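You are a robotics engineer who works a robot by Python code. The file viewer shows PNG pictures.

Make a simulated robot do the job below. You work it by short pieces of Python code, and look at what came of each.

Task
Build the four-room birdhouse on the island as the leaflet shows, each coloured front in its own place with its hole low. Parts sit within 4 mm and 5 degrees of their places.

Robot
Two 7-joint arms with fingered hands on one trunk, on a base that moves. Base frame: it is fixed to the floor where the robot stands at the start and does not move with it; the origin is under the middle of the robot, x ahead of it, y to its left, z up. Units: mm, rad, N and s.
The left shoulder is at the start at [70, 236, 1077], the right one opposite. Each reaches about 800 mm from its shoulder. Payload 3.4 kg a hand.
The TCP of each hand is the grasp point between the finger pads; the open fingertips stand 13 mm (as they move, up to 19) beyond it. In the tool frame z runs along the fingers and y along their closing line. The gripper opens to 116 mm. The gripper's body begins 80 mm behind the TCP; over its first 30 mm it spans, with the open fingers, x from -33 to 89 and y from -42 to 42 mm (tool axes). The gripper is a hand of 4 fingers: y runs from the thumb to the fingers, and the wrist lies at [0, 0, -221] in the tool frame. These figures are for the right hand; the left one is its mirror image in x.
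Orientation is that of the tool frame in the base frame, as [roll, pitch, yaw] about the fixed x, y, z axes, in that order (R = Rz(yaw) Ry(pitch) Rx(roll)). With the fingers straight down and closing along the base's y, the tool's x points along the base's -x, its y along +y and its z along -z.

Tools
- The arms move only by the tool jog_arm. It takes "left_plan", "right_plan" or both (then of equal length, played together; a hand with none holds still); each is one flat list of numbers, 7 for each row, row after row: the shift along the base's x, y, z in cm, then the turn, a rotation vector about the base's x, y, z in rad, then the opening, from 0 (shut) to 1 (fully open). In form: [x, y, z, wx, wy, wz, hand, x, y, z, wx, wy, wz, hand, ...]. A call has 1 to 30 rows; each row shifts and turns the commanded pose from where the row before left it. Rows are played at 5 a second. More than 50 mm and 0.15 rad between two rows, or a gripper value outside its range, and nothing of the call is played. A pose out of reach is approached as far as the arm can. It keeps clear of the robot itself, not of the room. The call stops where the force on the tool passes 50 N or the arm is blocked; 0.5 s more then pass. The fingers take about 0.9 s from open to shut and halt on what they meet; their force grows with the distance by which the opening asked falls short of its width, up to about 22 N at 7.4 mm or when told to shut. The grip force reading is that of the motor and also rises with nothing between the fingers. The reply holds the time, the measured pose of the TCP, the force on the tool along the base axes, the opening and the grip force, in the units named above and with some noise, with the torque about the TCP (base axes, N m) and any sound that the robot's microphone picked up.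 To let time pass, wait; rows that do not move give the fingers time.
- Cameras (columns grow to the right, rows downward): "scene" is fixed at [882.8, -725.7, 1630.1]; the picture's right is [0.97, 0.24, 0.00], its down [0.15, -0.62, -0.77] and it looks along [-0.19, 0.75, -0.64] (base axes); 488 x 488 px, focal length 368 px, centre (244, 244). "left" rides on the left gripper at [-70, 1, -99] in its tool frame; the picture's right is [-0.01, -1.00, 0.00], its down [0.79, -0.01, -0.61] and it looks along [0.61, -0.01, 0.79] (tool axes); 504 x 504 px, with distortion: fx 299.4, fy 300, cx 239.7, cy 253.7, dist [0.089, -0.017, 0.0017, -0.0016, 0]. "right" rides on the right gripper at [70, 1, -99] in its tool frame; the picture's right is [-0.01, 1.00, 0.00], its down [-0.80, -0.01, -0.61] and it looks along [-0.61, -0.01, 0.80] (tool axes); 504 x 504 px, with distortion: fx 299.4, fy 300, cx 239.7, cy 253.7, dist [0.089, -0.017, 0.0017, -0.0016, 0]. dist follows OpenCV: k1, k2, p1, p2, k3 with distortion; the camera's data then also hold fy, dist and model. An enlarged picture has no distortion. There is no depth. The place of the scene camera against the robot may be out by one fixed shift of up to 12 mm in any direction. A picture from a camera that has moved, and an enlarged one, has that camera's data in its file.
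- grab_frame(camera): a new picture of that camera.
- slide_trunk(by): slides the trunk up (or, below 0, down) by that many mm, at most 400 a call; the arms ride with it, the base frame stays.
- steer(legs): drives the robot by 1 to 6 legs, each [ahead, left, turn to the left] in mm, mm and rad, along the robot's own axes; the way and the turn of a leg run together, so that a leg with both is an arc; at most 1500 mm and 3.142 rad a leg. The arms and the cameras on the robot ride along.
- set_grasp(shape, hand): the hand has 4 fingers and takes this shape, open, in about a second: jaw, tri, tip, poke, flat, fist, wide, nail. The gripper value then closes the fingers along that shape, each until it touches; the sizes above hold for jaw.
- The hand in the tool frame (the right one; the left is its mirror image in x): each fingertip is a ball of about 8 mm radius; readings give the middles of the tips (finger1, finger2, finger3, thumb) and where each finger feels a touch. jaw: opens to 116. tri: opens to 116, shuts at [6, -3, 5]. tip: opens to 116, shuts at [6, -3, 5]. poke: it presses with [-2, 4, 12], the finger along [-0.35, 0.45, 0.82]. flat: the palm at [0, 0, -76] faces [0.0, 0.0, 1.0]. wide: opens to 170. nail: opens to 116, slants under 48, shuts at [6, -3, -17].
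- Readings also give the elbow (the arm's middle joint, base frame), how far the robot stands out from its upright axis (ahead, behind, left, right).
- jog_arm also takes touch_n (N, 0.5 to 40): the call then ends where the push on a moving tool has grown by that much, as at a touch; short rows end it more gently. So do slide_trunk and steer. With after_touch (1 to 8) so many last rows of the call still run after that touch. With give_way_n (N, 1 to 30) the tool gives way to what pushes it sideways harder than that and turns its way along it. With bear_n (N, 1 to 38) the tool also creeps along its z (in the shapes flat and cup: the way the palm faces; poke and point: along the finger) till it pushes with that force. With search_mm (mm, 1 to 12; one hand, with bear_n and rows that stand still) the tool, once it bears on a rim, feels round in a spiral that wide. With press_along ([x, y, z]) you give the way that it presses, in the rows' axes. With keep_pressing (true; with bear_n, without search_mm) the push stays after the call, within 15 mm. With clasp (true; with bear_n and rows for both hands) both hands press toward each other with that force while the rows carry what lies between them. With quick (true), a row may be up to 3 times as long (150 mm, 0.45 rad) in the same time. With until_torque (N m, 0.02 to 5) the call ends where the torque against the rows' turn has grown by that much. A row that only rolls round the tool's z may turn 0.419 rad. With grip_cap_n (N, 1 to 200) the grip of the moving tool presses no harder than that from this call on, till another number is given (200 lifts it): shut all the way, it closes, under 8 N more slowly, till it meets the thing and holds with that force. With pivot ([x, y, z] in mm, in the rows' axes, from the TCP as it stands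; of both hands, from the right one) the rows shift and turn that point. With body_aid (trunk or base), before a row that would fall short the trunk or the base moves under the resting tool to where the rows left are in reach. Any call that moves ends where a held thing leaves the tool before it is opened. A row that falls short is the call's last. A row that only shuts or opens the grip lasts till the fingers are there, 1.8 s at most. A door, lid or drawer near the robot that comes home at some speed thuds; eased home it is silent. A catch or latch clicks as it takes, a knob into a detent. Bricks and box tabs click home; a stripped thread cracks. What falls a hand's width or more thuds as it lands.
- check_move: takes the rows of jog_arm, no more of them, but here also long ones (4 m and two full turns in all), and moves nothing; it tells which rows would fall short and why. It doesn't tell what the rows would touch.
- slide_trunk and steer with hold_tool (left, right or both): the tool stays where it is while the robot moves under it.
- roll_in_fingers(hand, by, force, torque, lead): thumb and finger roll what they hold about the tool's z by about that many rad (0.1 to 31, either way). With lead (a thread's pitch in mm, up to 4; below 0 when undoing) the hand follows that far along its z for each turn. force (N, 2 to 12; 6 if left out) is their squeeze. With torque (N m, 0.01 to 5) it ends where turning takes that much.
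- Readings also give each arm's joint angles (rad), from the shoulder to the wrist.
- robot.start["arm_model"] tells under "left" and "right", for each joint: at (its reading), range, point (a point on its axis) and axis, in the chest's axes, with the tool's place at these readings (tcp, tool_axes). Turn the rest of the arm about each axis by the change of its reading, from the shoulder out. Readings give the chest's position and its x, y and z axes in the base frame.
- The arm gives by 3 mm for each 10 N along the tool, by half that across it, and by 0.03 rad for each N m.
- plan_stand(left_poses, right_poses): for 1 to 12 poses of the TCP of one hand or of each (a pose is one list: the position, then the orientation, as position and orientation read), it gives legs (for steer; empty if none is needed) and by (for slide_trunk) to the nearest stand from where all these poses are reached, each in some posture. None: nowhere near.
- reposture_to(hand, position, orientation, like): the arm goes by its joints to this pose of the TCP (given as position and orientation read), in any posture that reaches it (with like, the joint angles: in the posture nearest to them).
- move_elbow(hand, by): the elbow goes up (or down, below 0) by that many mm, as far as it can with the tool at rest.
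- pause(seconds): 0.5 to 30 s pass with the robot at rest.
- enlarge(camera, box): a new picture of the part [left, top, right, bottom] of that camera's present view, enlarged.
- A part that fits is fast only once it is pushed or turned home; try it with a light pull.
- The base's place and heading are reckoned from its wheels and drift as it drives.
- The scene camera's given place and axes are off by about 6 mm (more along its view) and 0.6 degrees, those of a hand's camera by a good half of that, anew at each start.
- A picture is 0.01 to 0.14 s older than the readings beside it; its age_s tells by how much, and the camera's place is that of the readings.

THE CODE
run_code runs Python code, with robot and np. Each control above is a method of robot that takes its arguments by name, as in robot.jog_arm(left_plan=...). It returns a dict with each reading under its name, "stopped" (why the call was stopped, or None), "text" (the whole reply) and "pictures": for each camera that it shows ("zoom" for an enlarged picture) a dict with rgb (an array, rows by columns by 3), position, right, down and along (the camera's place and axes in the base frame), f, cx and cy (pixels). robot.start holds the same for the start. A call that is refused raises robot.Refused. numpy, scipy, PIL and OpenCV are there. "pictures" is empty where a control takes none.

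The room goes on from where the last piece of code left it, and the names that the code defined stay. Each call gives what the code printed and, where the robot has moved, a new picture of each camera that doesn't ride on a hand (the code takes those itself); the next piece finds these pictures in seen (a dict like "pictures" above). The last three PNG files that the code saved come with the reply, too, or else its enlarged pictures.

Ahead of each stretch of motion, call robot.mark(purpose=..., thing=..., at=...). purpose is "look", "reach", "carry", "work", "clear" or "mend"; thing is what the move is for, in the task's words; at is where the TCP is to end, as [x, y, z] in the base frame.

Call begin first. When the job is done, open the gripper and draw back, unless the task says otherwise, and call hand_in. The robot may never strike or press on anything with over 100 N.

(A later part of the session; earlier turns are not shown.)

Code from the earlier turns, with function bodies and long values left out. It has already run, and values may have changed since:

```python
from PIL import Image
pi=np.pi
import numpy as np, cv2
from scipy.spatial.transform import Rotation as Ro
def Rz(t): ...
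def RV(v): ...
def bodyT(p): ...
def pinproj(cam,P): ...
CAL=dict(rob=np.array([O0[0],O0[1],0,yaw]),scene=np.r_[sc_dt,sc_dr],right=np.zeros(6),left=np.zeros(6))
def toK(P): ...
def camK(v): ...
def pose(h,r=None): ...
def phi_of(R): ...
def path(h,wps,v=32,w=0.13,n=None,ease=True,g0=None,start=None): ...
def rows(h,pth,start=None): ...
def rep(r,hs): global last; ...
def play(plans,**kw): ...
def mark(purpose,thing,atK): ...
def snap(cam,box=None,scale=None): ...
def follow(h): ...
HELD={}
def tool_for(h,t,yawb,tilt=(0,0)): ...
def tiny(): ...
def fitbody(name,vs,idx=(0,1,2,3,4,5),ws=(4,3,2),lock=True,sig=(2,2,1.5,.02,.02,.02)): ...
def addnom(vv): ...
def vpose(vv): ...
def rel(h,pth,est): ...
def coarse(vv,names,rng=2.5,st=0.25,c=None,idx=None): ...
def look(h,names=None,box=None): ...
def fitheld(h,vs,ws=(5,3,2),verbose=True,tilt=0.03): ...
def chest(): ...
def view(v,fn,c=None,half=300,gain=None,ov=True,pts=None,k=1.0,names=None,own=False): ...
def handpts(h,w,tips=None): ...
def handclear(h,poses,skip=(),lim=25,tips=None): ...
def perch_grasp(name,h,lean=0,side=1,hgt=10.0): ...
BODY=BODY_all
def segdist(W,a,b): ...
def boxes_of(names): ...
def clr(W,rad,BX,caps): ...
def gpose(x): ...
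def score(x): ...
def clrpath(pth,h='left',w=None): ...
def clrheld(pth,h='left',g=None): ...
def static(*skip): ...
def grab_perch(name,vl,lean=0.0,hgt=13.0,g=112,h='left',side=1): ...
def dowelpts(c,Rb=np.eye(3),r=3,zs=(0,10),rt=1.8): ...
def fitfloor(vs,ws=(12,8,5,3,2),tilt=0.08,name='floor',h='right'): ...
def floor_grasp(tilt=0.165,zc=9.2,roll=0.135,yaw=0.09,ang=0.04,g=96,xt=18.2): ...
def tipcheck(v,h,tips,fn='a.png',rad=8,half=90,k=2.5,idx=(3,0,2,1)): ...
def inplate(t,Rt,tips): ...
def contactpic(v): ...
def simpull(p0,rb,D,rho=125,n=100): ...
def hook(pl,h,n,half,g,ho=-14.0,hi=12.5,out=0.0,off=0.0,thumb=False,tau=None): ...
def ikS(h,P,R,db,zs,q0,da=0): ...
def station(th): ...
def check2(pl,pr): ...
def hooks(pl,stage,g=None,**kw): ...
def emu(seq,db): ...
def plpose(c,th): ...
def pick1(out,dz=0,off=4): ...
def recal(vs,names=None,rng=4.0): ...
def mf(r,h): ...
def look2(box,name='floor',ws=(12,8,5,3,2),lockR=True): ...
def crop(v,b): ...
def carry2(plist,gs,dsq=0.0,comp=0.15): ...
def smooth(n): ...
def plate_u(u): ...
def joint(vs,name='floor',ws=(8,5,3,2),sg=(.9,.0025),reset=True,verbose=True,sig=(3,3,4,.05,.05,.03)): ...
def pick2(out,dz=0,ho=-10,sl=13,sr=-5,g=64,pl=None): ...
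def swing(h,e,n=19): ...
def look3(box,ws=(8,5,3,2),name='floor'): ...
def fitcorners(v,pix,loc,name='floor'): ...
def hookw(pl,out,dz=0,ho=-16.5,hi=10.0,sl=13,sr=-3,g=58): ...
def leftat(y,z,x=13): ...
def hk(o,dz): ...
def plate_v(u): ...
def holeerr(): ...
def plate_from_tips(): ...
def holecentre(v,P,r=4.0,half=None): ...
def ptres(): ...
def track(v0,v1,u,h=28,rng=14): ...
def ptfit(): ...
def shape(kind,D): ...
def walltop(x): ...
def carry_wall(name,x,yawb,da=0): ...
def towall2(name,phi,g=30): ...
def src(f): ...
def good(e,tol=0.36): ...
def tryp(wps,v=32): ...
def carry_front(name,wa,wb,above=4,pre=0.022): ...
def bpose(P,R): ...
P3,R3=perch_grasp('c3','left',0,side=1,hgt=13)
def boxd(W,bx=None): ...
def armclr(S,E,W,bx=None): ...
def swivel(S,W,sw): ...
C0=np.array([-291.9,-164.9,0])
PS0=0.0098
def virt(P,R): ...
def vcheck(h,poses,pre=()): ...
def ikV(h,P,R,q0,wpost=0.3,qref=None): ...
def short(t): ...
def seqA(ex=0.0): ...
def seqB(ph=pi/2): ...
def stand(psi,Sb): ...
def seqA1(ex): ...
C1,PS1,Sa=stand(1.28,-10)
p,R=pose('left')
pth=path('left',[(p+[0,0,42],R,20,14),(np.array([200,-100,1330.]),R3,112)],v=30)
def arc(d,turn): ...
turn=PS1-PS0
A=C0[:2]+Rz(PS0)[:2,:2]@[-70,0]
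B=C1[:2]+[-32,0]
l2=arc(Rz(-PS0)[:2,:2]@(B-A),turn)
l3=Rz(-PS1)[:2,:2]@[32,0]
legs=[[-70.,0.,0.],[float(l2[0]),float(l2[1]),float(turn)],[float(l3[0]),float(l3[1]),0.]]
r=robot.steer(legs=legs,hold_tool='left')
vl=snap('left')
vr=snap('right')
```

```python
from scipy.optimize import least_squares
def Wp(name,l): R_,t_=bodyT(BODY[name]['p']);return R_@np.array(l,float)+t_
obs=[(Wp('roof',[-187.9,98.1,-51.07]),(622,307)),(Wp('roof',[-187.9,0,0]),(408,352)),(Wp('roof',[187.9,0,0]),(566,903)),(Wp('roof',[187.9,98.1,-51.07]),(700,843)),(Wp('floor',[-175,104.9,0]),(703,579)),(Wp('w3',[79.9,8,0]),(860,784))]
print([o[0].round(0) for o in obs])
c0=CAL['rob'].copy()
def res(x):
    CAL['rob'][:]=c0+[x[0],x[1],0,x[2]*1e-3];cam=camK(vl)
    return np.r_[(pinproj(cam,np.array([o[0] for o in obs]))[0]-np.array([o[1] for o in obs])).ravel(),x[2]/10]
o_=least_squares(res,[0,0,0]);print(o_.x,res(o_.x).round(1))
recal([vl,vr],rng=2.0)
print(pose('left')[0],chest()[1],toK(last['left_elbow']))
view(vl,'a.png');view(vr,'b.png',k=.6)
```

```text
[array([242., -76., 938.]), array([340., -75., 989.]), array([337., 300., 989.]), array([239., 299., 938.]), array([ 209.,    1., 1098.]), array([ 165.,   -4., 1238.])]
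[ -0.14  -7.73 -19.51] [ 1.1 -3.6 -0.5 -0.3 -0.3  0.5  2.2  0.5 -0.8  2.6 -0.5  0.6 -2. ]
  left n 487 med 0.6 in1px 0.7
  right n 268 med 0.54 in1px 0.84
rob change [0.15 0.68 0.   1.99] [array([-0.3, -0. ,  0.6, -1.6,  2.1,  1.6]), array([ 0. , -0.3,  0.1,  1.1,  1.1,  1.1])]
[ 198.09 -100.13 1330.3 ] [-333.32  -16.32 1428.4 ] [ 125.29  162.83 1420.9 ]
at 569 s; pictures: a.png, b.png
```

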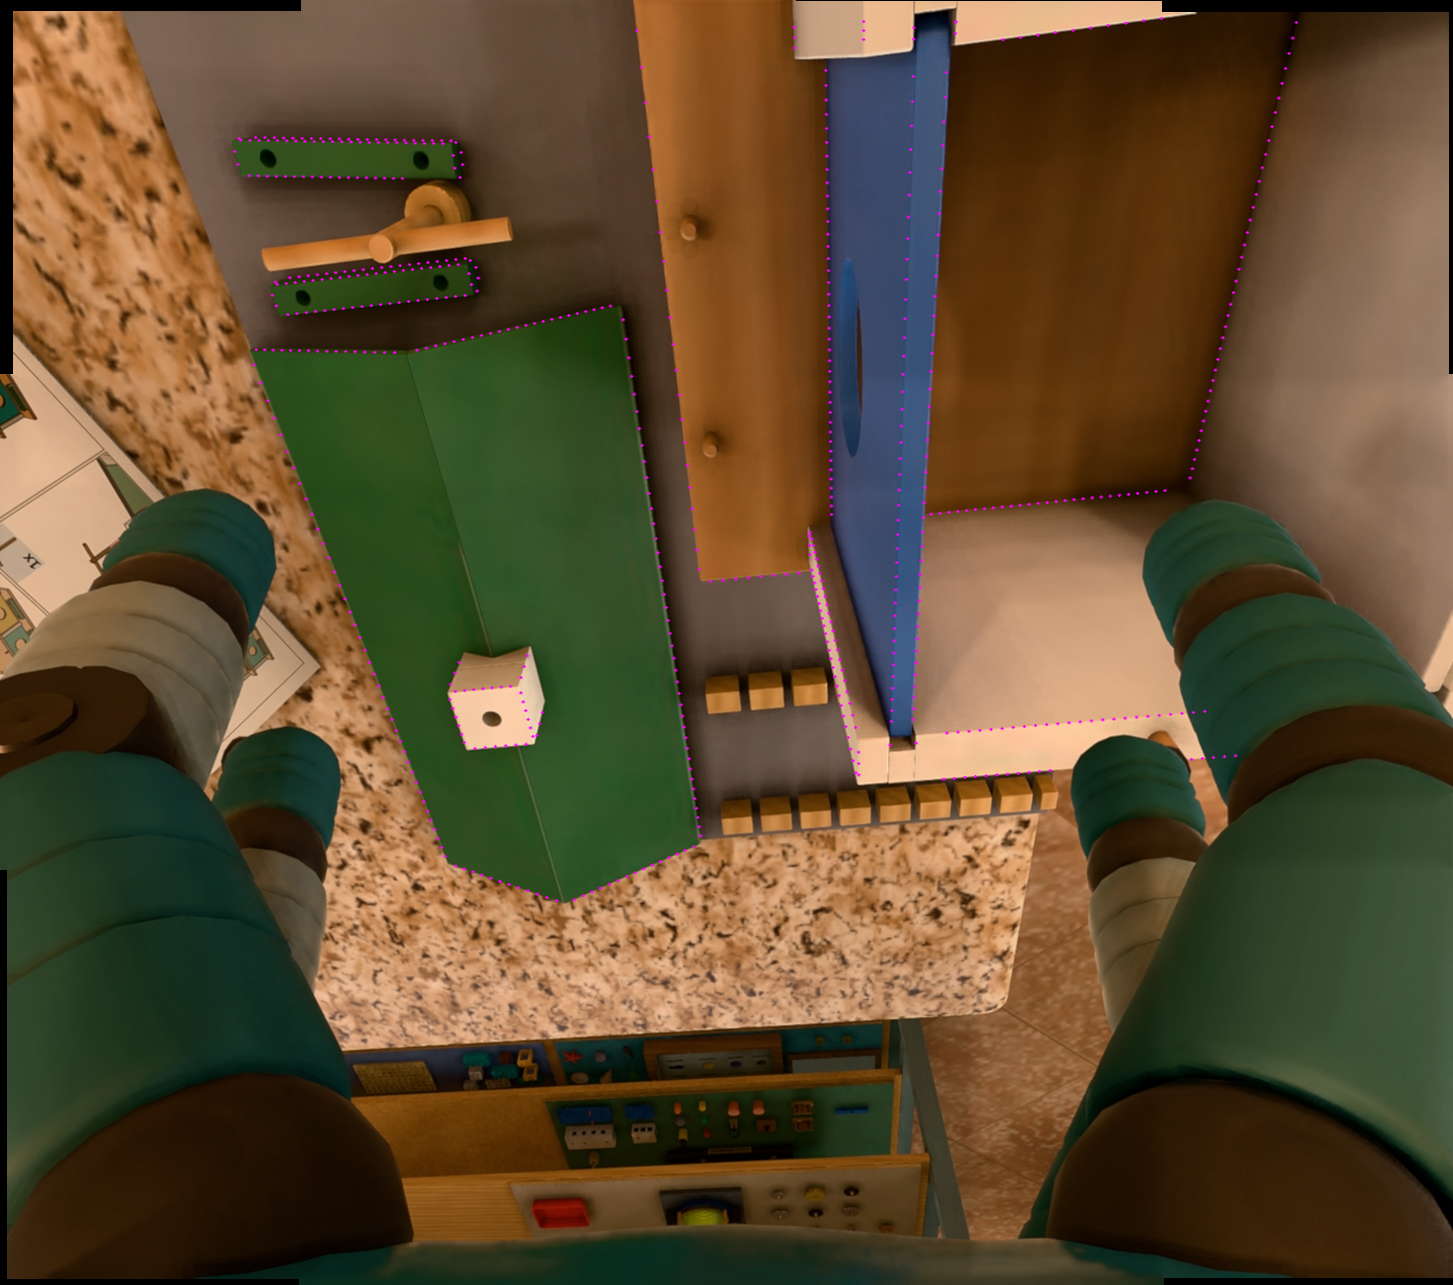

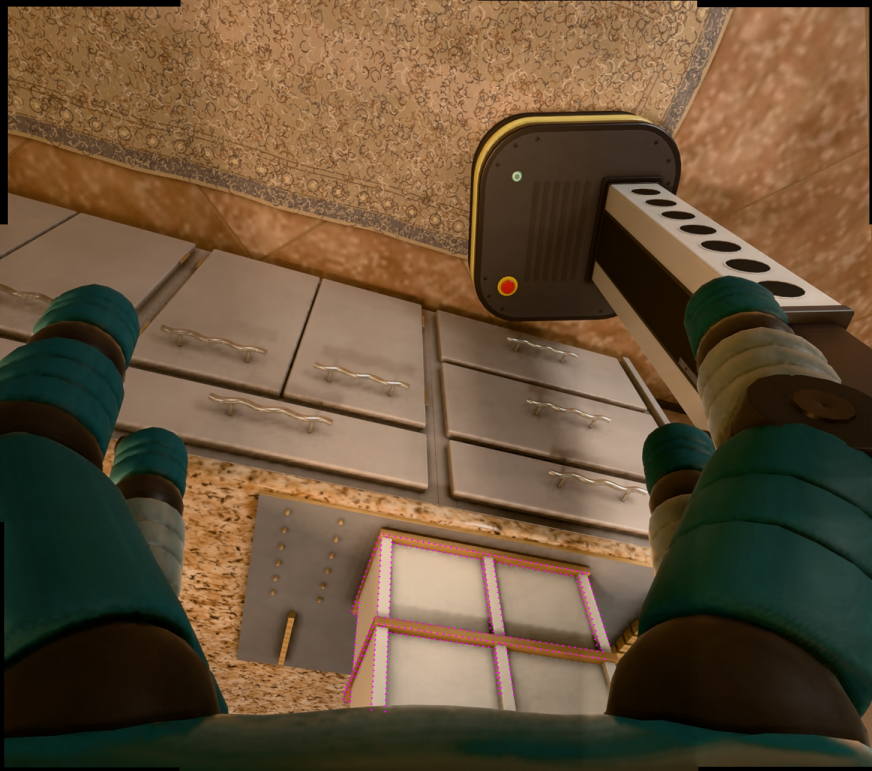

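```python
s=snap('scene',[270,230,345,305]);print(s['rgb'].shape if hasattr(s['rgb'],'shape') else '')
def cyl(a,b,r,n=16,ends=(0,1)):
    a=np.array(a,float);b=np.array(b,float);d=(b-a)/np.linalg.norm(b-a);e1=np.cross(d,[0.3,0.9,0.1]);e1/=np.linalg.norm(e1);e2=np.cross(d,e1)
    return np.array([a+(b-a)*t+r*(np.cos(x)*e1+np.sin(x)*e2) for t in ends for x in np.linspace(0,2*pi,n,endpoint=False)])
Tp=dict(c=np.array([322,-127.4]),top=1036,zc=1028,rc=4.5,rr=5,L=50,yaw=0.0,rs=14,zs=952)
def Tpts(T=Tp):
    c=T['c'];d=np.array([np.cos(T['yaw']),np.sin(T['yaw'])])*T['L']
    return np.vstack([cyl([*c,T['zs']],[*c,T['top']],T['rr']),cyl([*(c-d),T['zc']],[*(c+d),T['zc']],T['rc']),cyl([*c,926],[*c,T['zs']],T['rs'],24)])
view(s,'a.png',pts=Tpts(),k=2)
view(vl,'b.png',c=(385,235),half=(180,130),k=3.5,pts=Tpts())
```

```text
(484, 484, 3)
b.png offset 205 105 k 3.5
at 569 s; pictures: a.png, b.png
```

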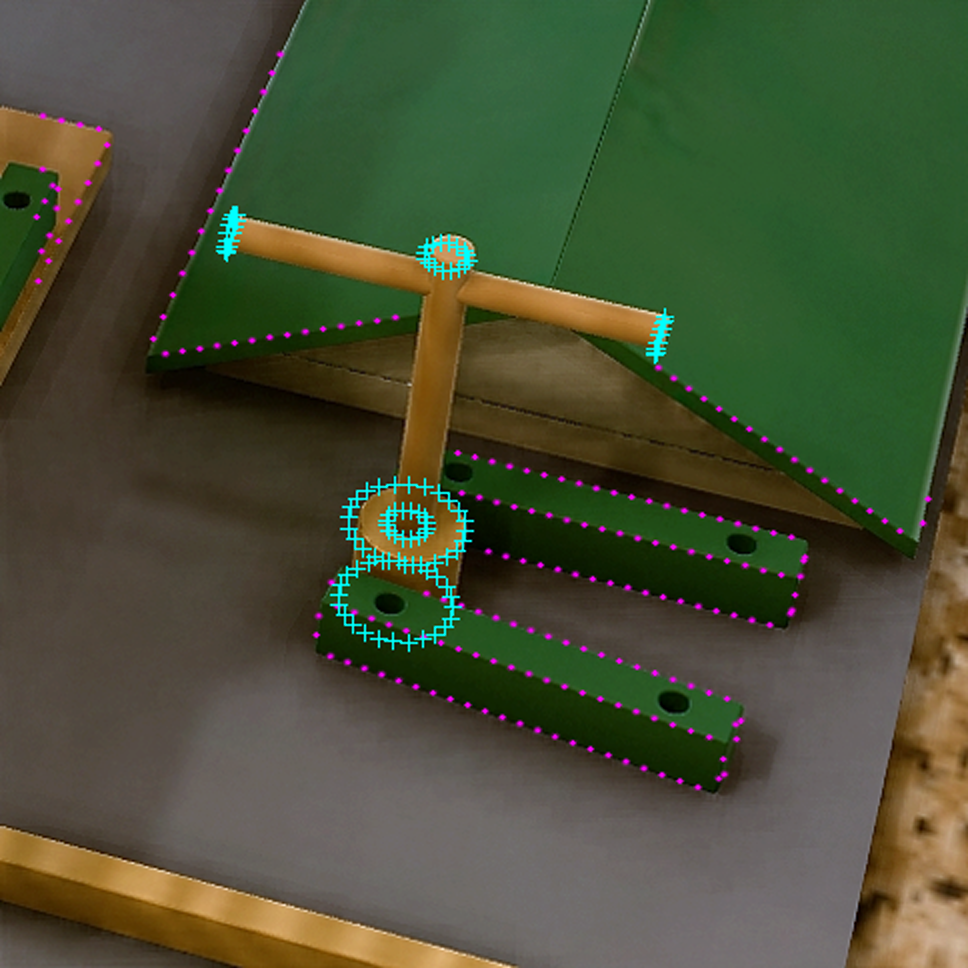

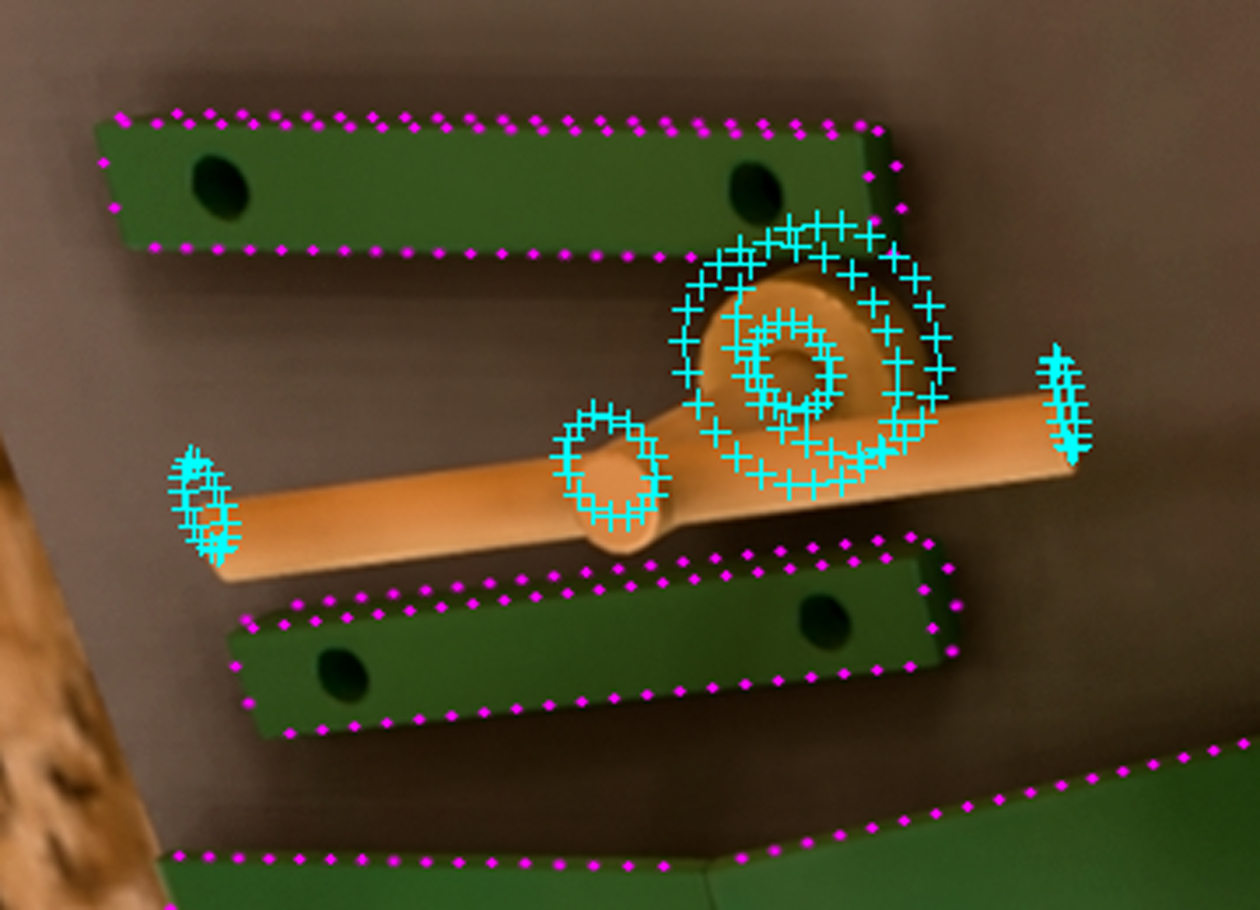

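```python
def triK(*obs):
    Am=np.zeros((3,3));b=np.zeros(3);rs=[]
    for vv,u,w in obs:
        c=camK(vv);d=c['R']@[(u-c['cx'])/c['f'],(w-c['cy'])/c['f'],1];d/=np.linalg.norm(d);Mx=np.eye(3)-np.outer(d,d);Am+=Mx;b+=Mx@c['t'];rs.append((Mx,c['t']))
    X=np.linalg.solve(Am,b);return X,[round(float(np.linalg.norm(Mx@(X-o))),1) for Mx,o in rs]
L_=lambda u,w:(vl,205+u/3.5,105+w/3.5);S_=lambda u,w:(s,u/2,w/2)
for nm,a,b in (('top',(450,250),(617,503)),('near',(233,232),(1063,434)),('far',(661,332),(215,541)),('stand',(410,522),(795,385)),('c3 near hole',(389,603),(755,194)),('c3 far hole',(674,703),(220,187)),('c4 near',(457,471),(825,622)),('c4 far',(741,544),(343,675))):
    print(nm,triK(S_(*a),L_(*b)))
Tp=dict(c=np.array([322,-125.5]),top=1036,zc=1028,rc=4,rr=4.8,L=50,yaw=0.0,rs=12,zs=952)
view(s,'a.png',ov=False,k=2.5,c=(220,220),half=150)
view(vl,'b.png',c=(385,235),half=(180,130),k=3.5,ov=False)
```

```text
top (array([ 322.34, -123.94, 1035.53]), [0.2, 0.2])
near (array([ 272.56, -124.65, 1026.57]), [0.7, 0.7])
far (array([ 372.26, -124.01, 1026.69]), [0.6, 0.6])
stand (array([ 322.4 , -125.32,  951.1 ]), [0.1, 0.1])
c3 near hole (array([ 323.4 , -146.52,  943.85]), [0.2, 0.2])
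c3 far hole (array([ 393.09, -154.42,  943.52]), [0.1, 0.1])
c4 near (array([328.  , -95.99, 944.15]), [0.2, 0.2])
c4 far (array([398.16, -96.24, 943.81]), [0.2, 0.2])
a.png offset 70 70 k 2.5
b.png offset 205 105 k 3.5
at 569 s; pictures: a.png, b.png
```

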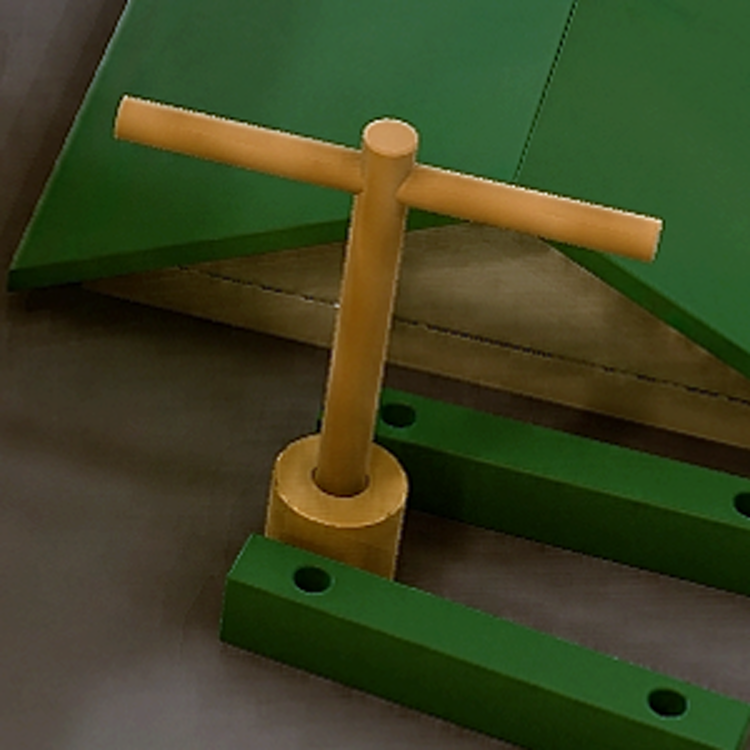

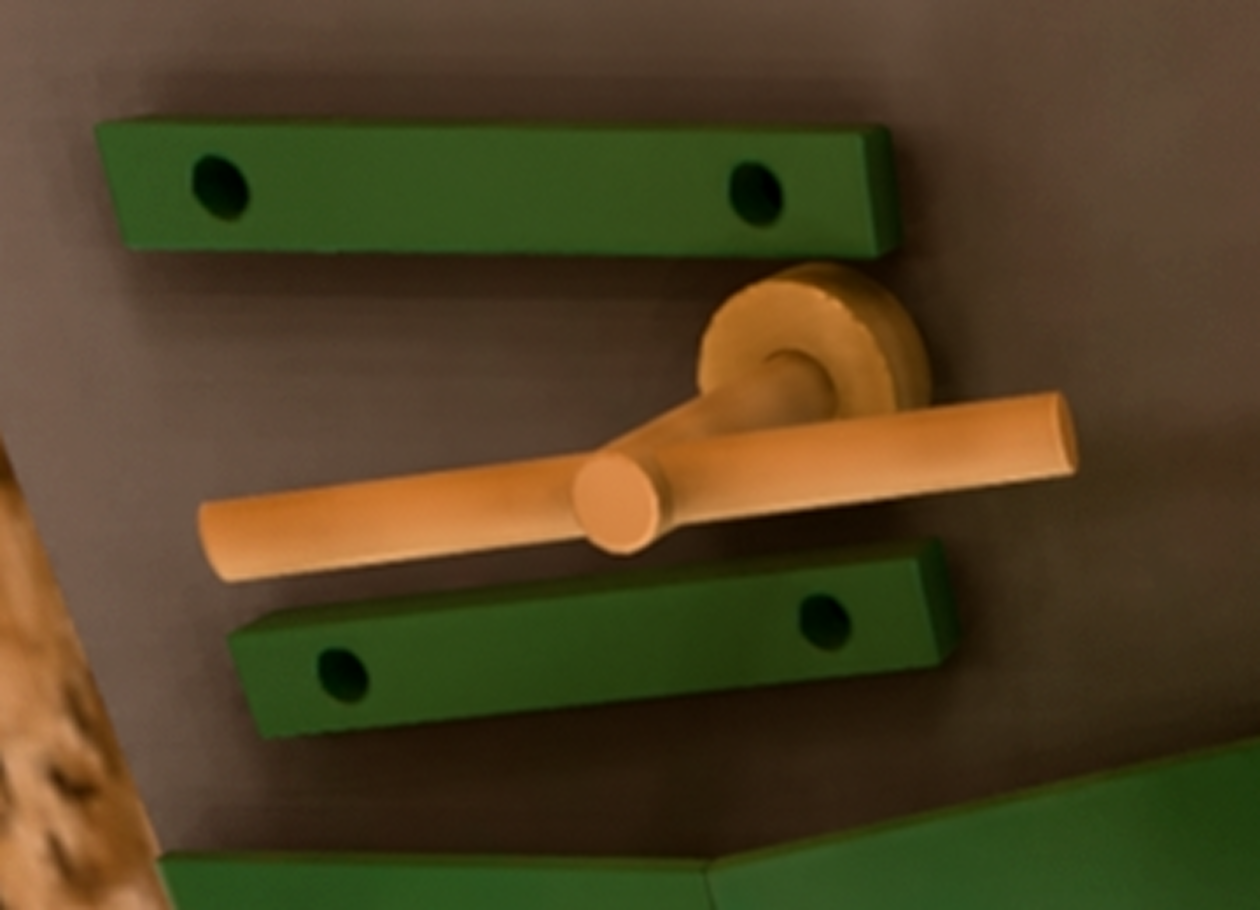

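```python
BODY['T']['p'][:3]=[322.3,-124.1,1035.5];BODY['stand']['p'][:3]=[322.4,-125.3,951]
TC={'rod':([322.4,-125.3,951],[322.3,-124,1031],4.7),'bar':([276,-124.5,1026.6],[368.5,-124.1,1026.6],4.2),'stand':([322.4,-125.3,920],[322.4,-125.3,945],12.2)}
def hclr(poses,h='left',skip=(),lim=14,tc=TC):
    o={}
    for P,R,g in poses:
        pts,rad=handpts(h,g);W=pts@R.T+P
        for k,(a,b,r_) in tc.items():
            d=segdist(W,a,b)-rad-r_;i=d.argmin()
            if d[i]<o.get(k,(1e9,))[0]: o[k]=(round(float(d[i]),1),tuple(pts[i].round(0).astype(int).tolist()))
    o={k:v for k,v in o.items() if v[0]<lim};o.update(handclear(h,poses,skip=('T','stand')+tuple(skip),lim=lim));return o
for lean in (0,0.04,0.07):
    for off in (0,2.5):
        Pg,Rg=perch_grasp('c3','left',lean,side=1,hgt=14);Pg=Pg+Rz(BODY['c3']['p'][5])@[0,-off,0]
        print(lean,off,Rg[:,2].round(2),hclr([(Pg,Rg,110),(Pg,Rg,100)],skip=['c3']))
Pg,Rg=perch_grasp('c3','left',0.04,side=1,hgt=14);nb=Rz(BODY['c3']['p'][5])@[0,-1,0];Pg=Pg+nb*2
for k in (0,0.1,0.2,0.3): print(k,hclr([(Pg+[0,0,z]+nb*k*z,Rg,112) for z in range(0,130,5)],skip=['c3']))
tiny()
```

```text
0 0 [ 0.  0. -1.] {'rod': (3.7, (33, -42, -76)), 'bar': (4.2, (46, 3, -90)), 'stand': (8.2, (19, -58, 5)), 'tray': 6.0}
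0 2.5 [ 0.  0. -1.] {'rod': (6.0, (33, -42, -76)), 'bar': (4.2, (46, -8, -90)), 'stand': (10.0, (19, -58, 5)), 'tray': 6.0}
0.04 0 [ 0.    0.04 -1.  ] {'rod': (6.7, (33, -42, -76)), 'bar': (5.5, (46, -8, -90)), 'stand': (8.2, (19, -58, 5)), 'tray': 4.4}
0.04 2.5 [ 0.    0.04 -1.  ] {'rod': (9.1, (33, -42, -76)), 'bar': (5.4, (52, 3, -90)), 'stand': (10.0, (19, -58, 5)), 'tray': 4.4}
0.07 0 [ 0.01  0.07 -1.  ] {'rod': (9.1, (33, -42, -76)), 'bar': (6.2, (52, 3, -90)), 'stand': (8.2, (19, -58, 5)), 'tray': 3.3}
0.07 2.5 [ 0.01  0.07 -1.  ] {'rod': (11.5, (33, -42, -76)), 'bar': (6.3, (52, -8, -90)), 'stand': (10.0, (19, -58, 5)), 'tray': 3.3}
0 {'rod': (8.6, (33, -42, -76)), 'bar': (5.4, (52, 3, -90)), 'stand': (13.9, (19, -64, -2)), 'tray': 4.4}
0.1 {'rod': (8.6, (33, -42, -76)), 'bar': (5.4, (52, 3, -90)), 'stand': (13.9, (19, -64, -2)), 'tray': 4.4}
0.2 {'rod': (8.6, (33, -42, -76)), 'bar': (5.4, (52, 3, -90)), 'stand': (13.9, (19, -64, -2)), 'tray': 4.4}
0.3 {'rod': (8.6, (33, -42, -76)), 'bar': (5.4, (52, 3, -90)), 'stand': (13.9, (19, -64, -2)), 'tray': 4.4}
at 569 s; pictures: none.png
```

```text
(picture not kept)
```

```python
def armrep():
    Rc,tc=chest();S=Rc@[68.3,235.3,0.4]+tc;E=toK(last['left_elbow']);p,R=pose('left');W=p-221*R[:,2]
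    print('  S',S.round(),'E',E.round(),'W',W.round(),'clear',np.round(armclr(S,E,W)))
pth=path('left',[(Pg+[-15,-4,330],Rg,112,70),(Pg+[0,-4,130],Rg,112,20),(Pg+[0,-1,60],Rg,112)],v=34)
print(len(pth),robot.check_move(left_plan=rows('left',pth+[(Pg,Rg,112)]))['text'],hclr(pth,skip=['c3'],lim=40))
mark('reach','perch',Pg)
r=play({'left':pth});armrep()
vl=look('left');s=snap('scene',[250,150,400,300])
fitbody('c3',[vl,s],lock=False,idx=(0,1,5));fitbody('c4',[vl,s],lock=False,idx=(0,1,5))
view(vl,'a.png',k=.7);view(s,'b.png',k=1)
```

```text
15 every row is in reach
left fingertips at the last pose, as now bent (base frame): [[934.0, -99.0, 941.0], [943.0, -62.0, 942.0], [819.0, -32.0, 942.0], [810.0, -68.0, 941.0]] {'rod': (22.4, (19, -64, -17)), 'bar': (8.8, (19, -64, -24))}
t 573.4 stopped: None
 left K=[ 356.  -172.4 1003.7] phi=1.4554 tilt=[38.  -1.8] F=[-0.1  1.3  0.1] T=[ 0.   -0.03  0.  ] w=112.5 g=0.0 q=[ 0.96  1.42 -1.56  1.17  1.71 -1.02  0.86]
   ["left joints allow a turn about the tool's z of: [3.84, -2.094]"]
  S [ -86.  -11. 1429.] E [ 187.   12. 1390.] W [ 356. -181. 1225.] clear [88. 68.]
  left n 235 med 0.4 in1px 0.87
  visual pose [ 355.46 -172.61 1003.77] vs reading [-0.55 -0.21  0.07] [-1.11 -0.41 -2.45]
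  left n 135 med 0.28 in1px 0.96
  scene n 98 med 0.58 in1px 0.99
c3 [ 358.23 -150.26  943.46    0.      0.   -115.84] +- [0.11 0.05 1.62]
  left n 111 med 0.59 in1px 1.0
  scene n 58 med 0.29 in1px 1.0
c4 [363.38 -95.98 943.49   0.     0.    -3.54] +- [0.19 0.07 2.86]
at 573 s; pictures: scene, a.png, b.png
```

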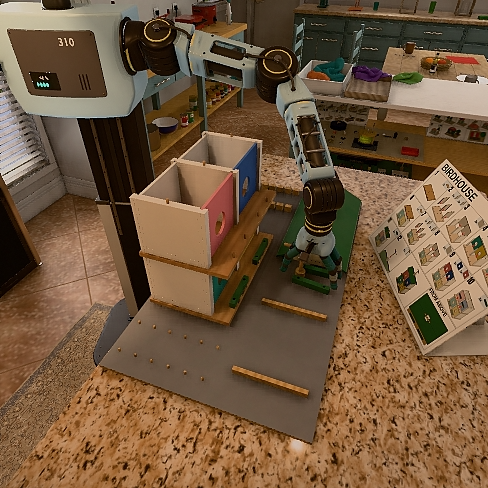

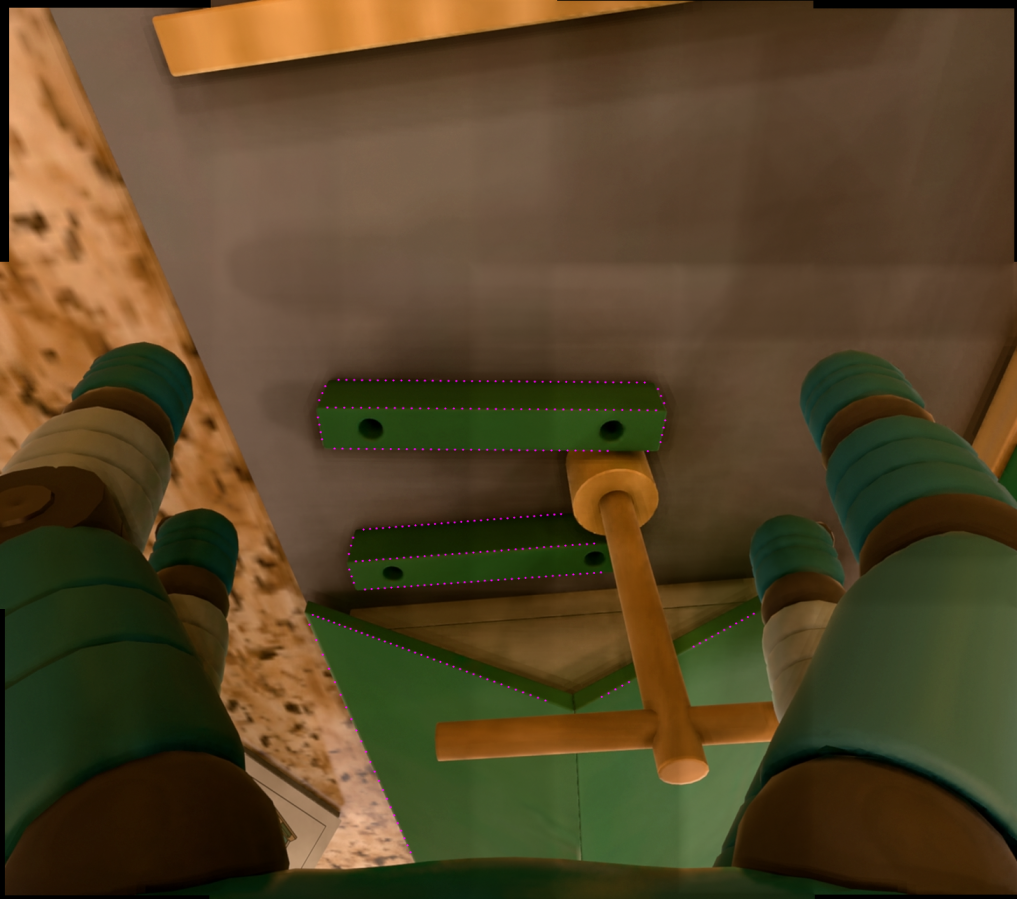

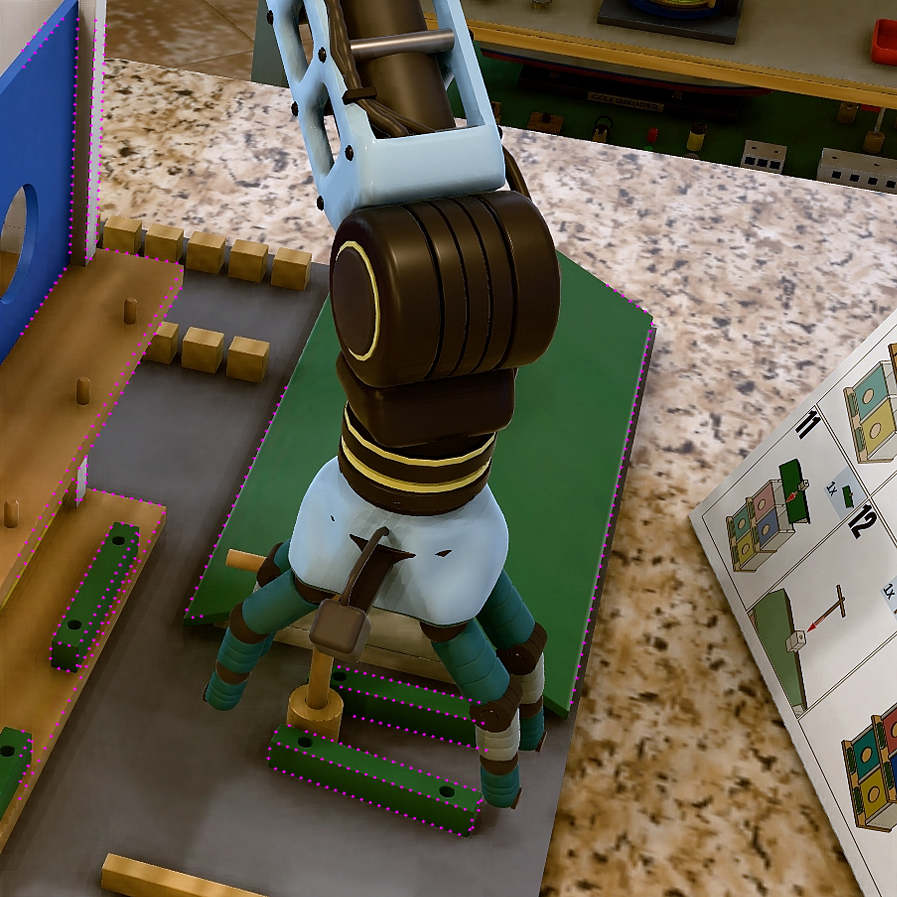

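```python
def grab2(name,vl,lean=0.0,hgt=14.0,g=112,side=1,off=0.0,h='left'):
    Pg,Rg=perch_grasp(name,h,lean,side=side,hgt=hgt);Pg=Pg+Rz(BODY[name]['p'][5])@[0,-off*side,0];est=vpose(vl);d=est[0][2]-Pg[2]
    r=play({h:rel(h,path(h,[(Pg+[0,0,d*0.72],Rg,g),(Pg,Rg,g)],n=int(d/4.8)+1,ease=False,start=est),est)},touch_n=3)
    v=look(h,names=static(name));fitbody(name,[v],lock=False,idx=(0,1,5),ws=(8,4,3),sig=(3,3,1,.01,.01,.05))
    t,Rt=vpose(v);Rb,tb=bodyT(BODY[name]['p']);q=Rt.T@(tb-t);print('  perch centre in tool',q)
    view(v,'a.png',k=0.6)
    if r['stopped'] or abs(abs(q[0])-19-off/2)>2.6 or abs(q[1])>3.5 or not -3.5<q[2]<3: return False
    p,R=pose(h);r=play({h:[(p,R,102),(p,R,94),(p,R,94),(p,R,94)]});print('  tips',r[h+'_fingertips'])
    HELD[h]=(name,Rt.T@Rb,q*[1,0,1]);return r.get(h+'_touch') is not None
print(grab2('c3',vl,lean=0.04,off=1.5))
armrep()
```

```text
t 576.5 stopped: None
 left K=[ 356.  -170.3  943.7] phi=1.4564 tilt=[40.4 -7.3] F=[0.1 0.3 0.2] T=[-0.    0.01 -0.01] w=112.5 g=0.0 q=[ 0.84  1.26 -1.57  0.96  1.79 -0.9   0.78]
   ["left joints allow a turn about the tool's z of: [3.665, -2.269]"]
  left n 125 med 0.47 in1px 0.76
  visual pose [ 356.41 -169.82  943.58] vs reading [ 0.45  0.46 -0.12] [-0.49  0.15  0.46]
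  left n 142 med 0.63 in1px 0.77
c3 [ 358.37 -149.84  943.46    0.      0.   -113.83] +- [0.09 0.04 1.58]
  perch centre in tool [20.05 -0.33  0.94]
t 578.3 stopped: None
 left K=[ 356.  -170.3  943.6] phi=1.4564 tilt=[40.2 -9.2] F=[-0.5  0.3  0.1] T=[0.01 0.04 0.03] w=93.6 g=0.1 q=[ 0.84  1.26 -1.57  0.96  1.79 -0.9   0.79]
   ["left joints allow a turn about the tool's z of: [3.665, -2.269]", 'left_mean force=[-0.2, -0.05, -0.16]', 'left_touch=[None, [19.5, 49.7, 0.7], [18.3, -49.5, 1.4], None]']
  tips [[-18.8, 54.9, 4.6], [18.4, 57.2, 4.4], [19.3, -57.2, 3.4], [-18.8, -54.9, 5.2]]
True
  S [ -86.  -11. 1429.] E [ 179.  -15. 1352.] W [ 354. -179. 1164.] clear [48. 32.]
at 578 s; pictures: scene, a.png
```

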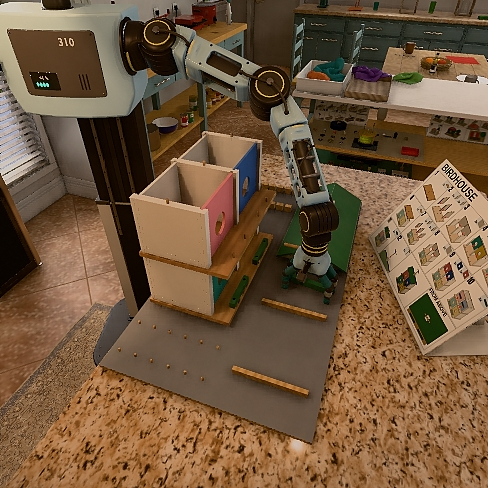

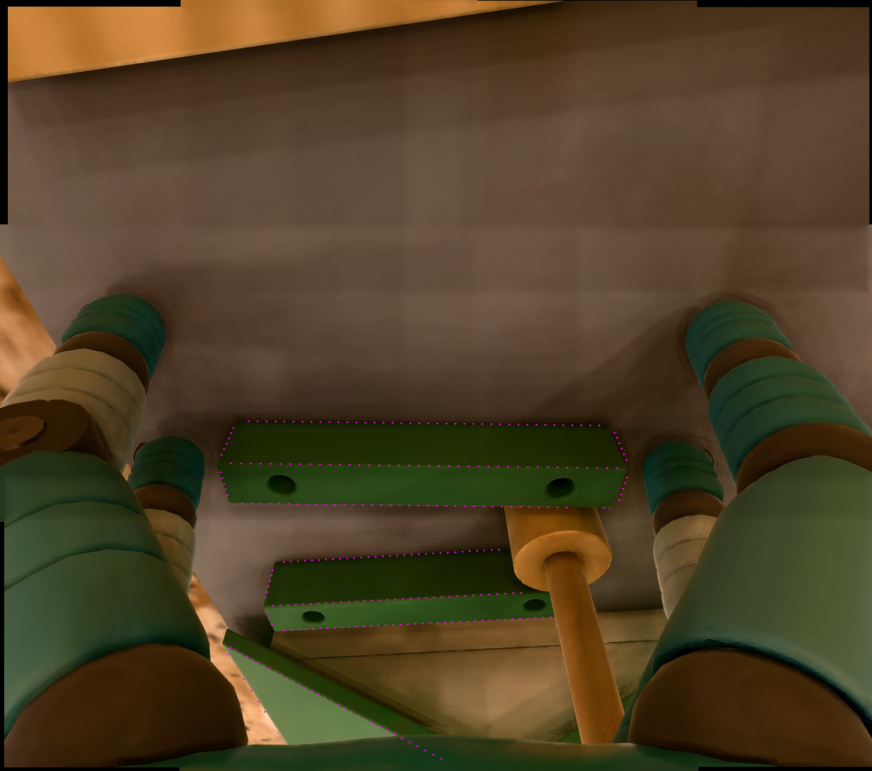

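```python
YP=BODY['floor']['p'][5]+pi
def perchseat(side):
    c=np.array(BODY['floor']['p'][:3])+Rz(YP-pi/2)@[95.0,side*82.0,17.7];return c
print(perchseat(-1),perchseat(1))
def perchpath(name,side,up=130,above=19,phis=None):
    p,R=pose('left');P,Rt=tool_for('left',perchseat(side)+[0,0,above],YP)
    rv=Ro.from_matrix(Rt@R.T).as_rotvec()
    wps=[(p+[0,-1,25],R,None,0),(p+[-3,-14,105],R,None,35),([295,P[1]+15,1150],RV(rv*0.66)@R,None,30),(P+[22,0,16],Rt,None,14),(P,Rt)]
    return path('left',wps,v=26,w=0.125),P,Rt
pth,P,Rt=perchpath('c3',-1)
print(len(pth),P,phi_of(Rt),Rt[:,2]);print(robot.check_move(left_plan=rows('left',pth))['text'])
print(hclr([(a,b,100) for a,b,_ in pth],skip=['c3'],lim=25))
q=np.array(last['left_joint angles'])
for a,b,_ in pth[::3]: print(a.round(),round(phi_of(b),2))
tiny()
```

```text
[ 200.54 -256.1  1115.4 ] [ 199.85  -92.1  1115.4 ]
21 [ 220.62 -256.02 1134.52] -3.1374976255510583 [-0.04  0.   -1.  ]
every row is in reach
left fingertips at the last pose, as now bent (base frame): [[757.0, -81.0, 1132.0], [720.0, -75.0, 1134.0], [707.0, -188.0, 1134.0], [745.0, -191.0, 1132.0]]
{'rod': (8.3, (33, -42, -76)), 'bar': (7.7, (33, -42, -76)), 'stand': (9.2, (19, -58, 5)), 'tray': 11.2, 'floor': 24.7, 'red': 16.0}
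[ 356. -171.  951.] 1.46
[ 354. -180. 1019.] 1.46
[ 341. -196. 1069.] 1.68
[ 322. -215. 1103.] 2.05
[ 302. -233. 1135.] 2.42
[ 275. -247. 1150.] 2.79
[ 242. -255. 1148.] -3.14
at 578 s; pictures: scene, none.png
```

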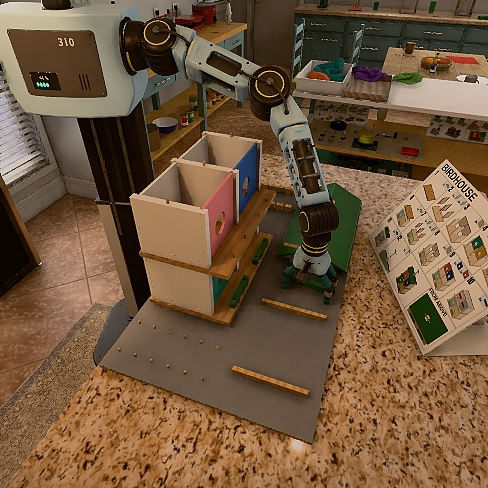

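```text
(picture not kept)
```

```python
mark('carry','perch',P-[0,0,19])
r=play({'left':pth[:19]});follow('left');armrep()
print(pose('left')[0]-pth[18][0])
vl=look('left');s=snap('scene',[170,170,300,300])
fitheld('left',[vl,s])
view(vl,'a.png',k=.7);view(s,'b.png',k=1)
```

```text
t 582.8 stopped: None
 left K=[ 242.6 -254.8 1149.8] phi=3.1414 tilt=[-0.4 44. ] F=[-0.7  1.1  0. ] T=[ 0.02 -0.01 -0.01] w=94.3 g=0.0 q=[ 1.1   1.55 -1.27  1.73  1.58 -1.41  3.01]
   ["left joints allow a turn about the tool's z of: [5.934, 0.0]", 'left_touch=[None, [18.8, 50.2, 1.5], [18.8, -49.6, 2.7], None]']
  S [ -86.  -11. 1429.] E [ 183.   40. 1422.] W [ 252. -255. 1371.] clear [112. 102.]
[0.58 0.43 1.73]
  left n 400 med 0.44 in1px 0.82
  visual pose [ 239.81 -254.42 1148.05] vs reading [-2.78  0.38 -1.75] [-0.44 -0.46  0.1 ]
  left n 85 med 0.12 in1px 0.94
  scene n 31 med 0.13 in1px 1.0
c3 pose [ 220.16 -254.51 1150.03   -5.95   16.72 1571.38] change [-2.34  0.3   0.28 -3.05 13.22  0.55] +- [ 0.24  0.32  0.23  8.59 11.68  7.38]
at 583 s; pictures: scene, a.png, b.png
```

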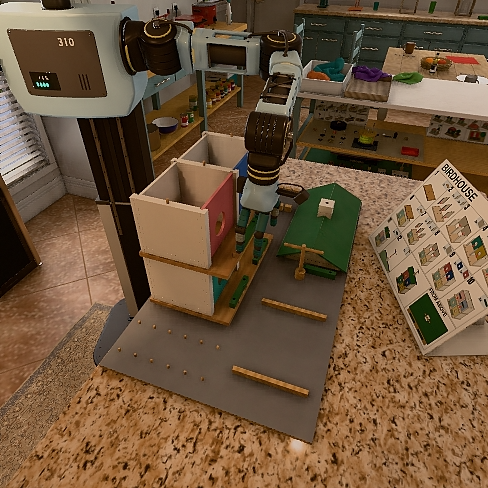

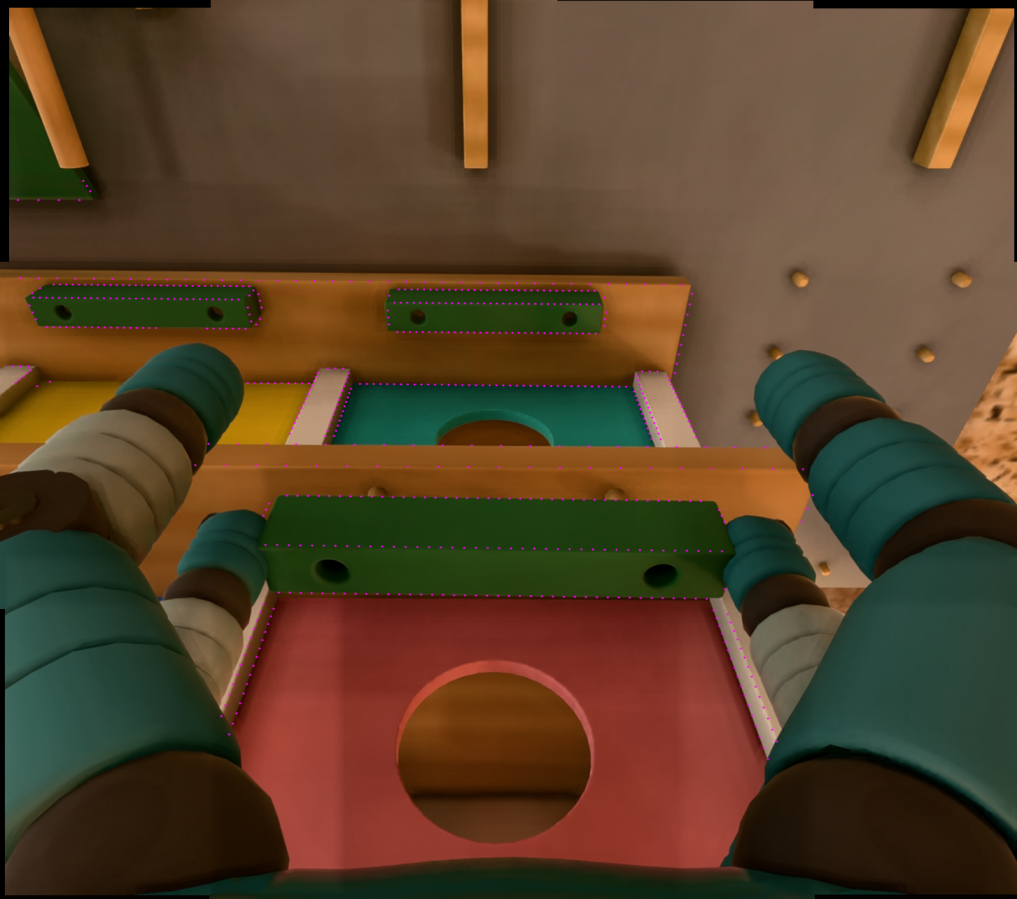

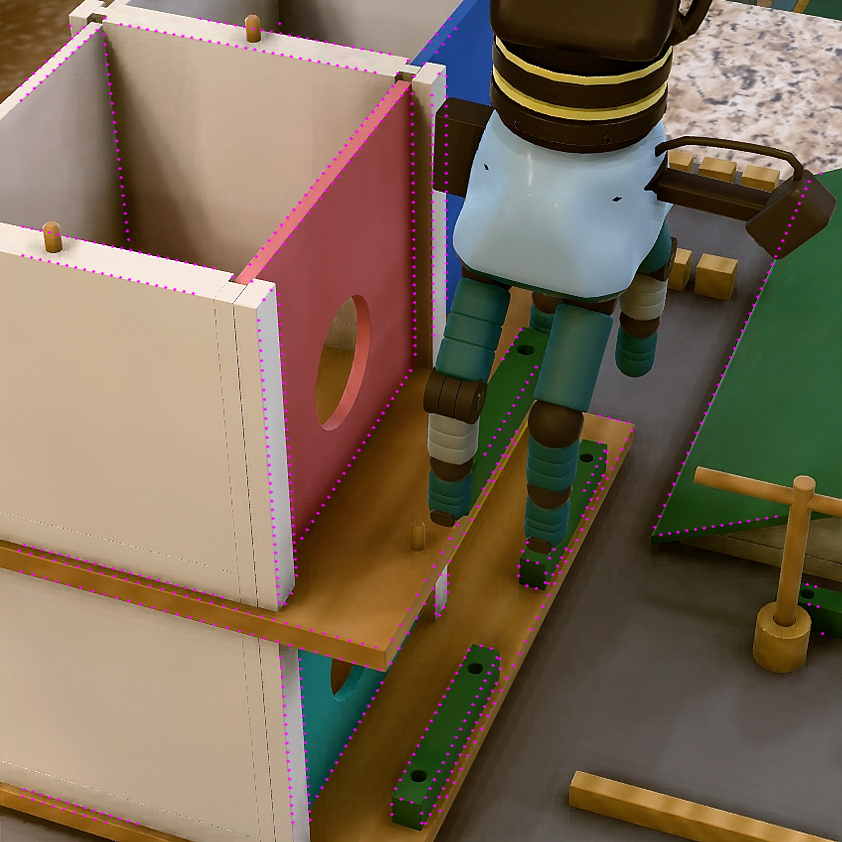

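```python
def dowels(side):
    c=perchseat(side)-[0,0,17.7];return [c+Rz(YP)@[x,0,0] for x in (-35,35)]
pts=np.vstack([dowelpts(d) for sd in(-1,1) for d in dowels(sd)])
ims=[view(vl,None,c=d+[0,0,3],half=40,k=5,ov=False,pts=np.vstack([dowelpts(d,zs=(0,))[:12:2]])) for d in dowels(-1)]+[view(s,None,c=dowels(-1)[0]+[0,0,6],half=40,k=5,ov=False,pts=dowelpts(dowels(-1)[0])[::3])]
ims2=[view(vl,None,c=d+[0,0,3],half=40,k=5,ov=False) for d in dowels(-1)]+[view(s,None,c=dowels(-1)[0]+[0,0,6],half=40,k=5,ov=False)]
Image.fromarray(np.vstack([np.hstack(ims),np.hstack(ims2)])).save('a.png')
```

```text
at 583 s; pictures: a.png
```

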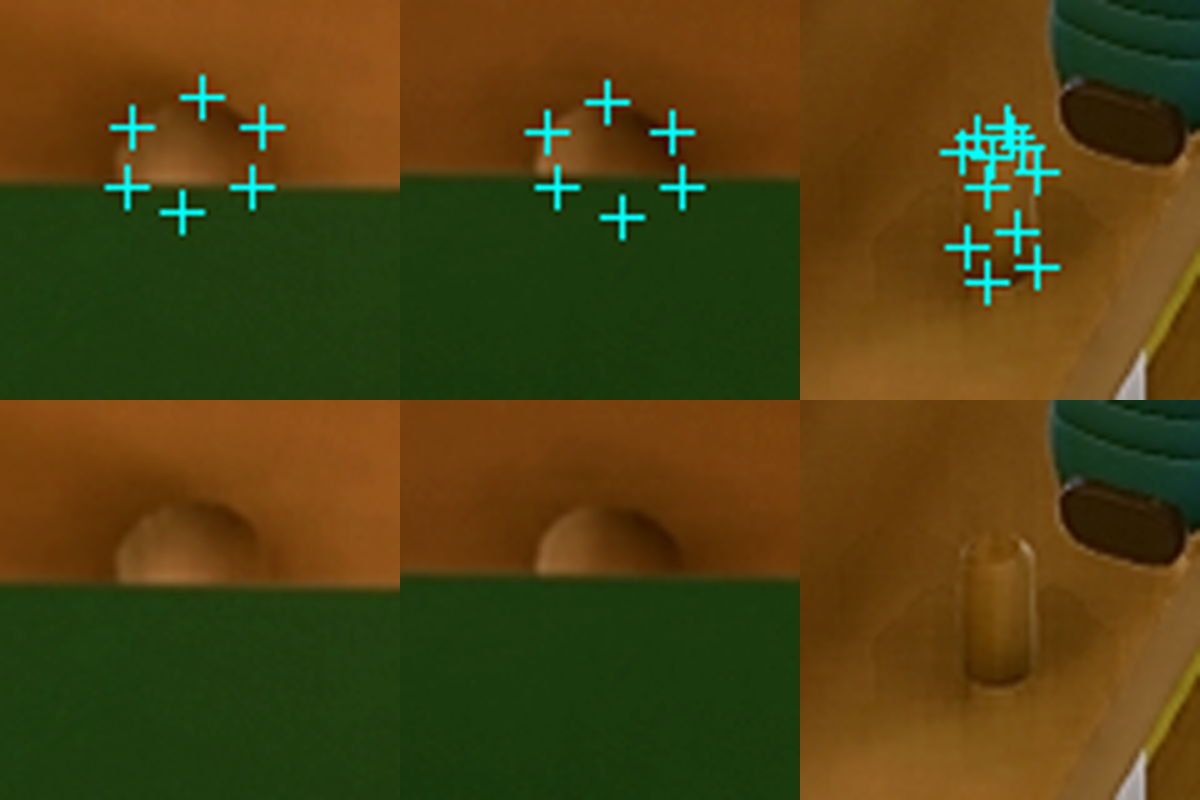

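```python
def perch_err(name,side):
    Rb,tb=bodyT(BODY[name]['p']);hs=sorted([tb+Rb@[x,0,-17.7] for x in (-35,35)],key=lambda x:x[1]);e=[h_-d for h_,d in zip(hs,dowels(side))];print('  hole minus dowel foot',e[0],e[1]);return e
def perch_to(name,side,above,n=4,dyaw=0.0,via=None):
    p,R=pose('left');b=np.array(BODY[name]['p'][:3]);d=perchseat(side)+[0,0,above]-b
    Rn=RV([0,0,dyaw])@R;P=b+d+RV([0,0,dyaw])@(p-b)
    wps=[(P,Rn)] if via is None else [(P+via,Rn,None,4),(P,Rn)]
    pth=path('left',wps,n=n);r=play({'left':pth+[pth[-1]]});follow('left')
def perch_meas(name,side,box):
    vl=look('left');s=snap('scene',box);fitheld('left',[vl,s],tilt=0.008,verbose=False);return vl,s,perch_err(name,side)
perch_to('c3',-1,15.0,n=5,via=np.array([3,0,3]))
vl,s,e=perch_meas('c3',-1,[190,210,270,290])
view(vl,'a.png',k=.7);view(s,'b.png',k=1.5)
```

```text
t 585.7 stopped: None
 left K=[ 223.8 -258.9 1131.1] phi=3.1234 tilt=[-2.4 63. ] F=[0.4 0.2 0.3] T=[-0.02 -0.03 -0.03] w=94.2 g=0.1 q=[ 0.76  1.55 -0.94  1.77  1.58 -1.4   3.03]
   ["left joints allow a turn about the tool's z of: [5.934, -0.175]", 'left_touch=[None, [18.8, 50.0, 1.7], [19.1, -50.2, 1.8], None]']
  left n 291 med 0.42 in1px 0.79
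  visual pose [ 222.14 -257.12 1128.68] vs reading [-1.7   1.76 -2.42] [ 1.99  1.16 -1.72]
c3 pose [ 203.15 -258.24 1132.05   -8.37   22.16 1553.42] change [  1.72  -0.06   0.3    0.12 -13.72  -0.16] +- [0.34 0.31 0.39 6.57 4.98 5.82]
  hole minus dowel foot [ 1.46 -2.29 16.96] [ 2.97 -2.3  16.35]
at 586 s; pictures: scene, a.png, b.png
```

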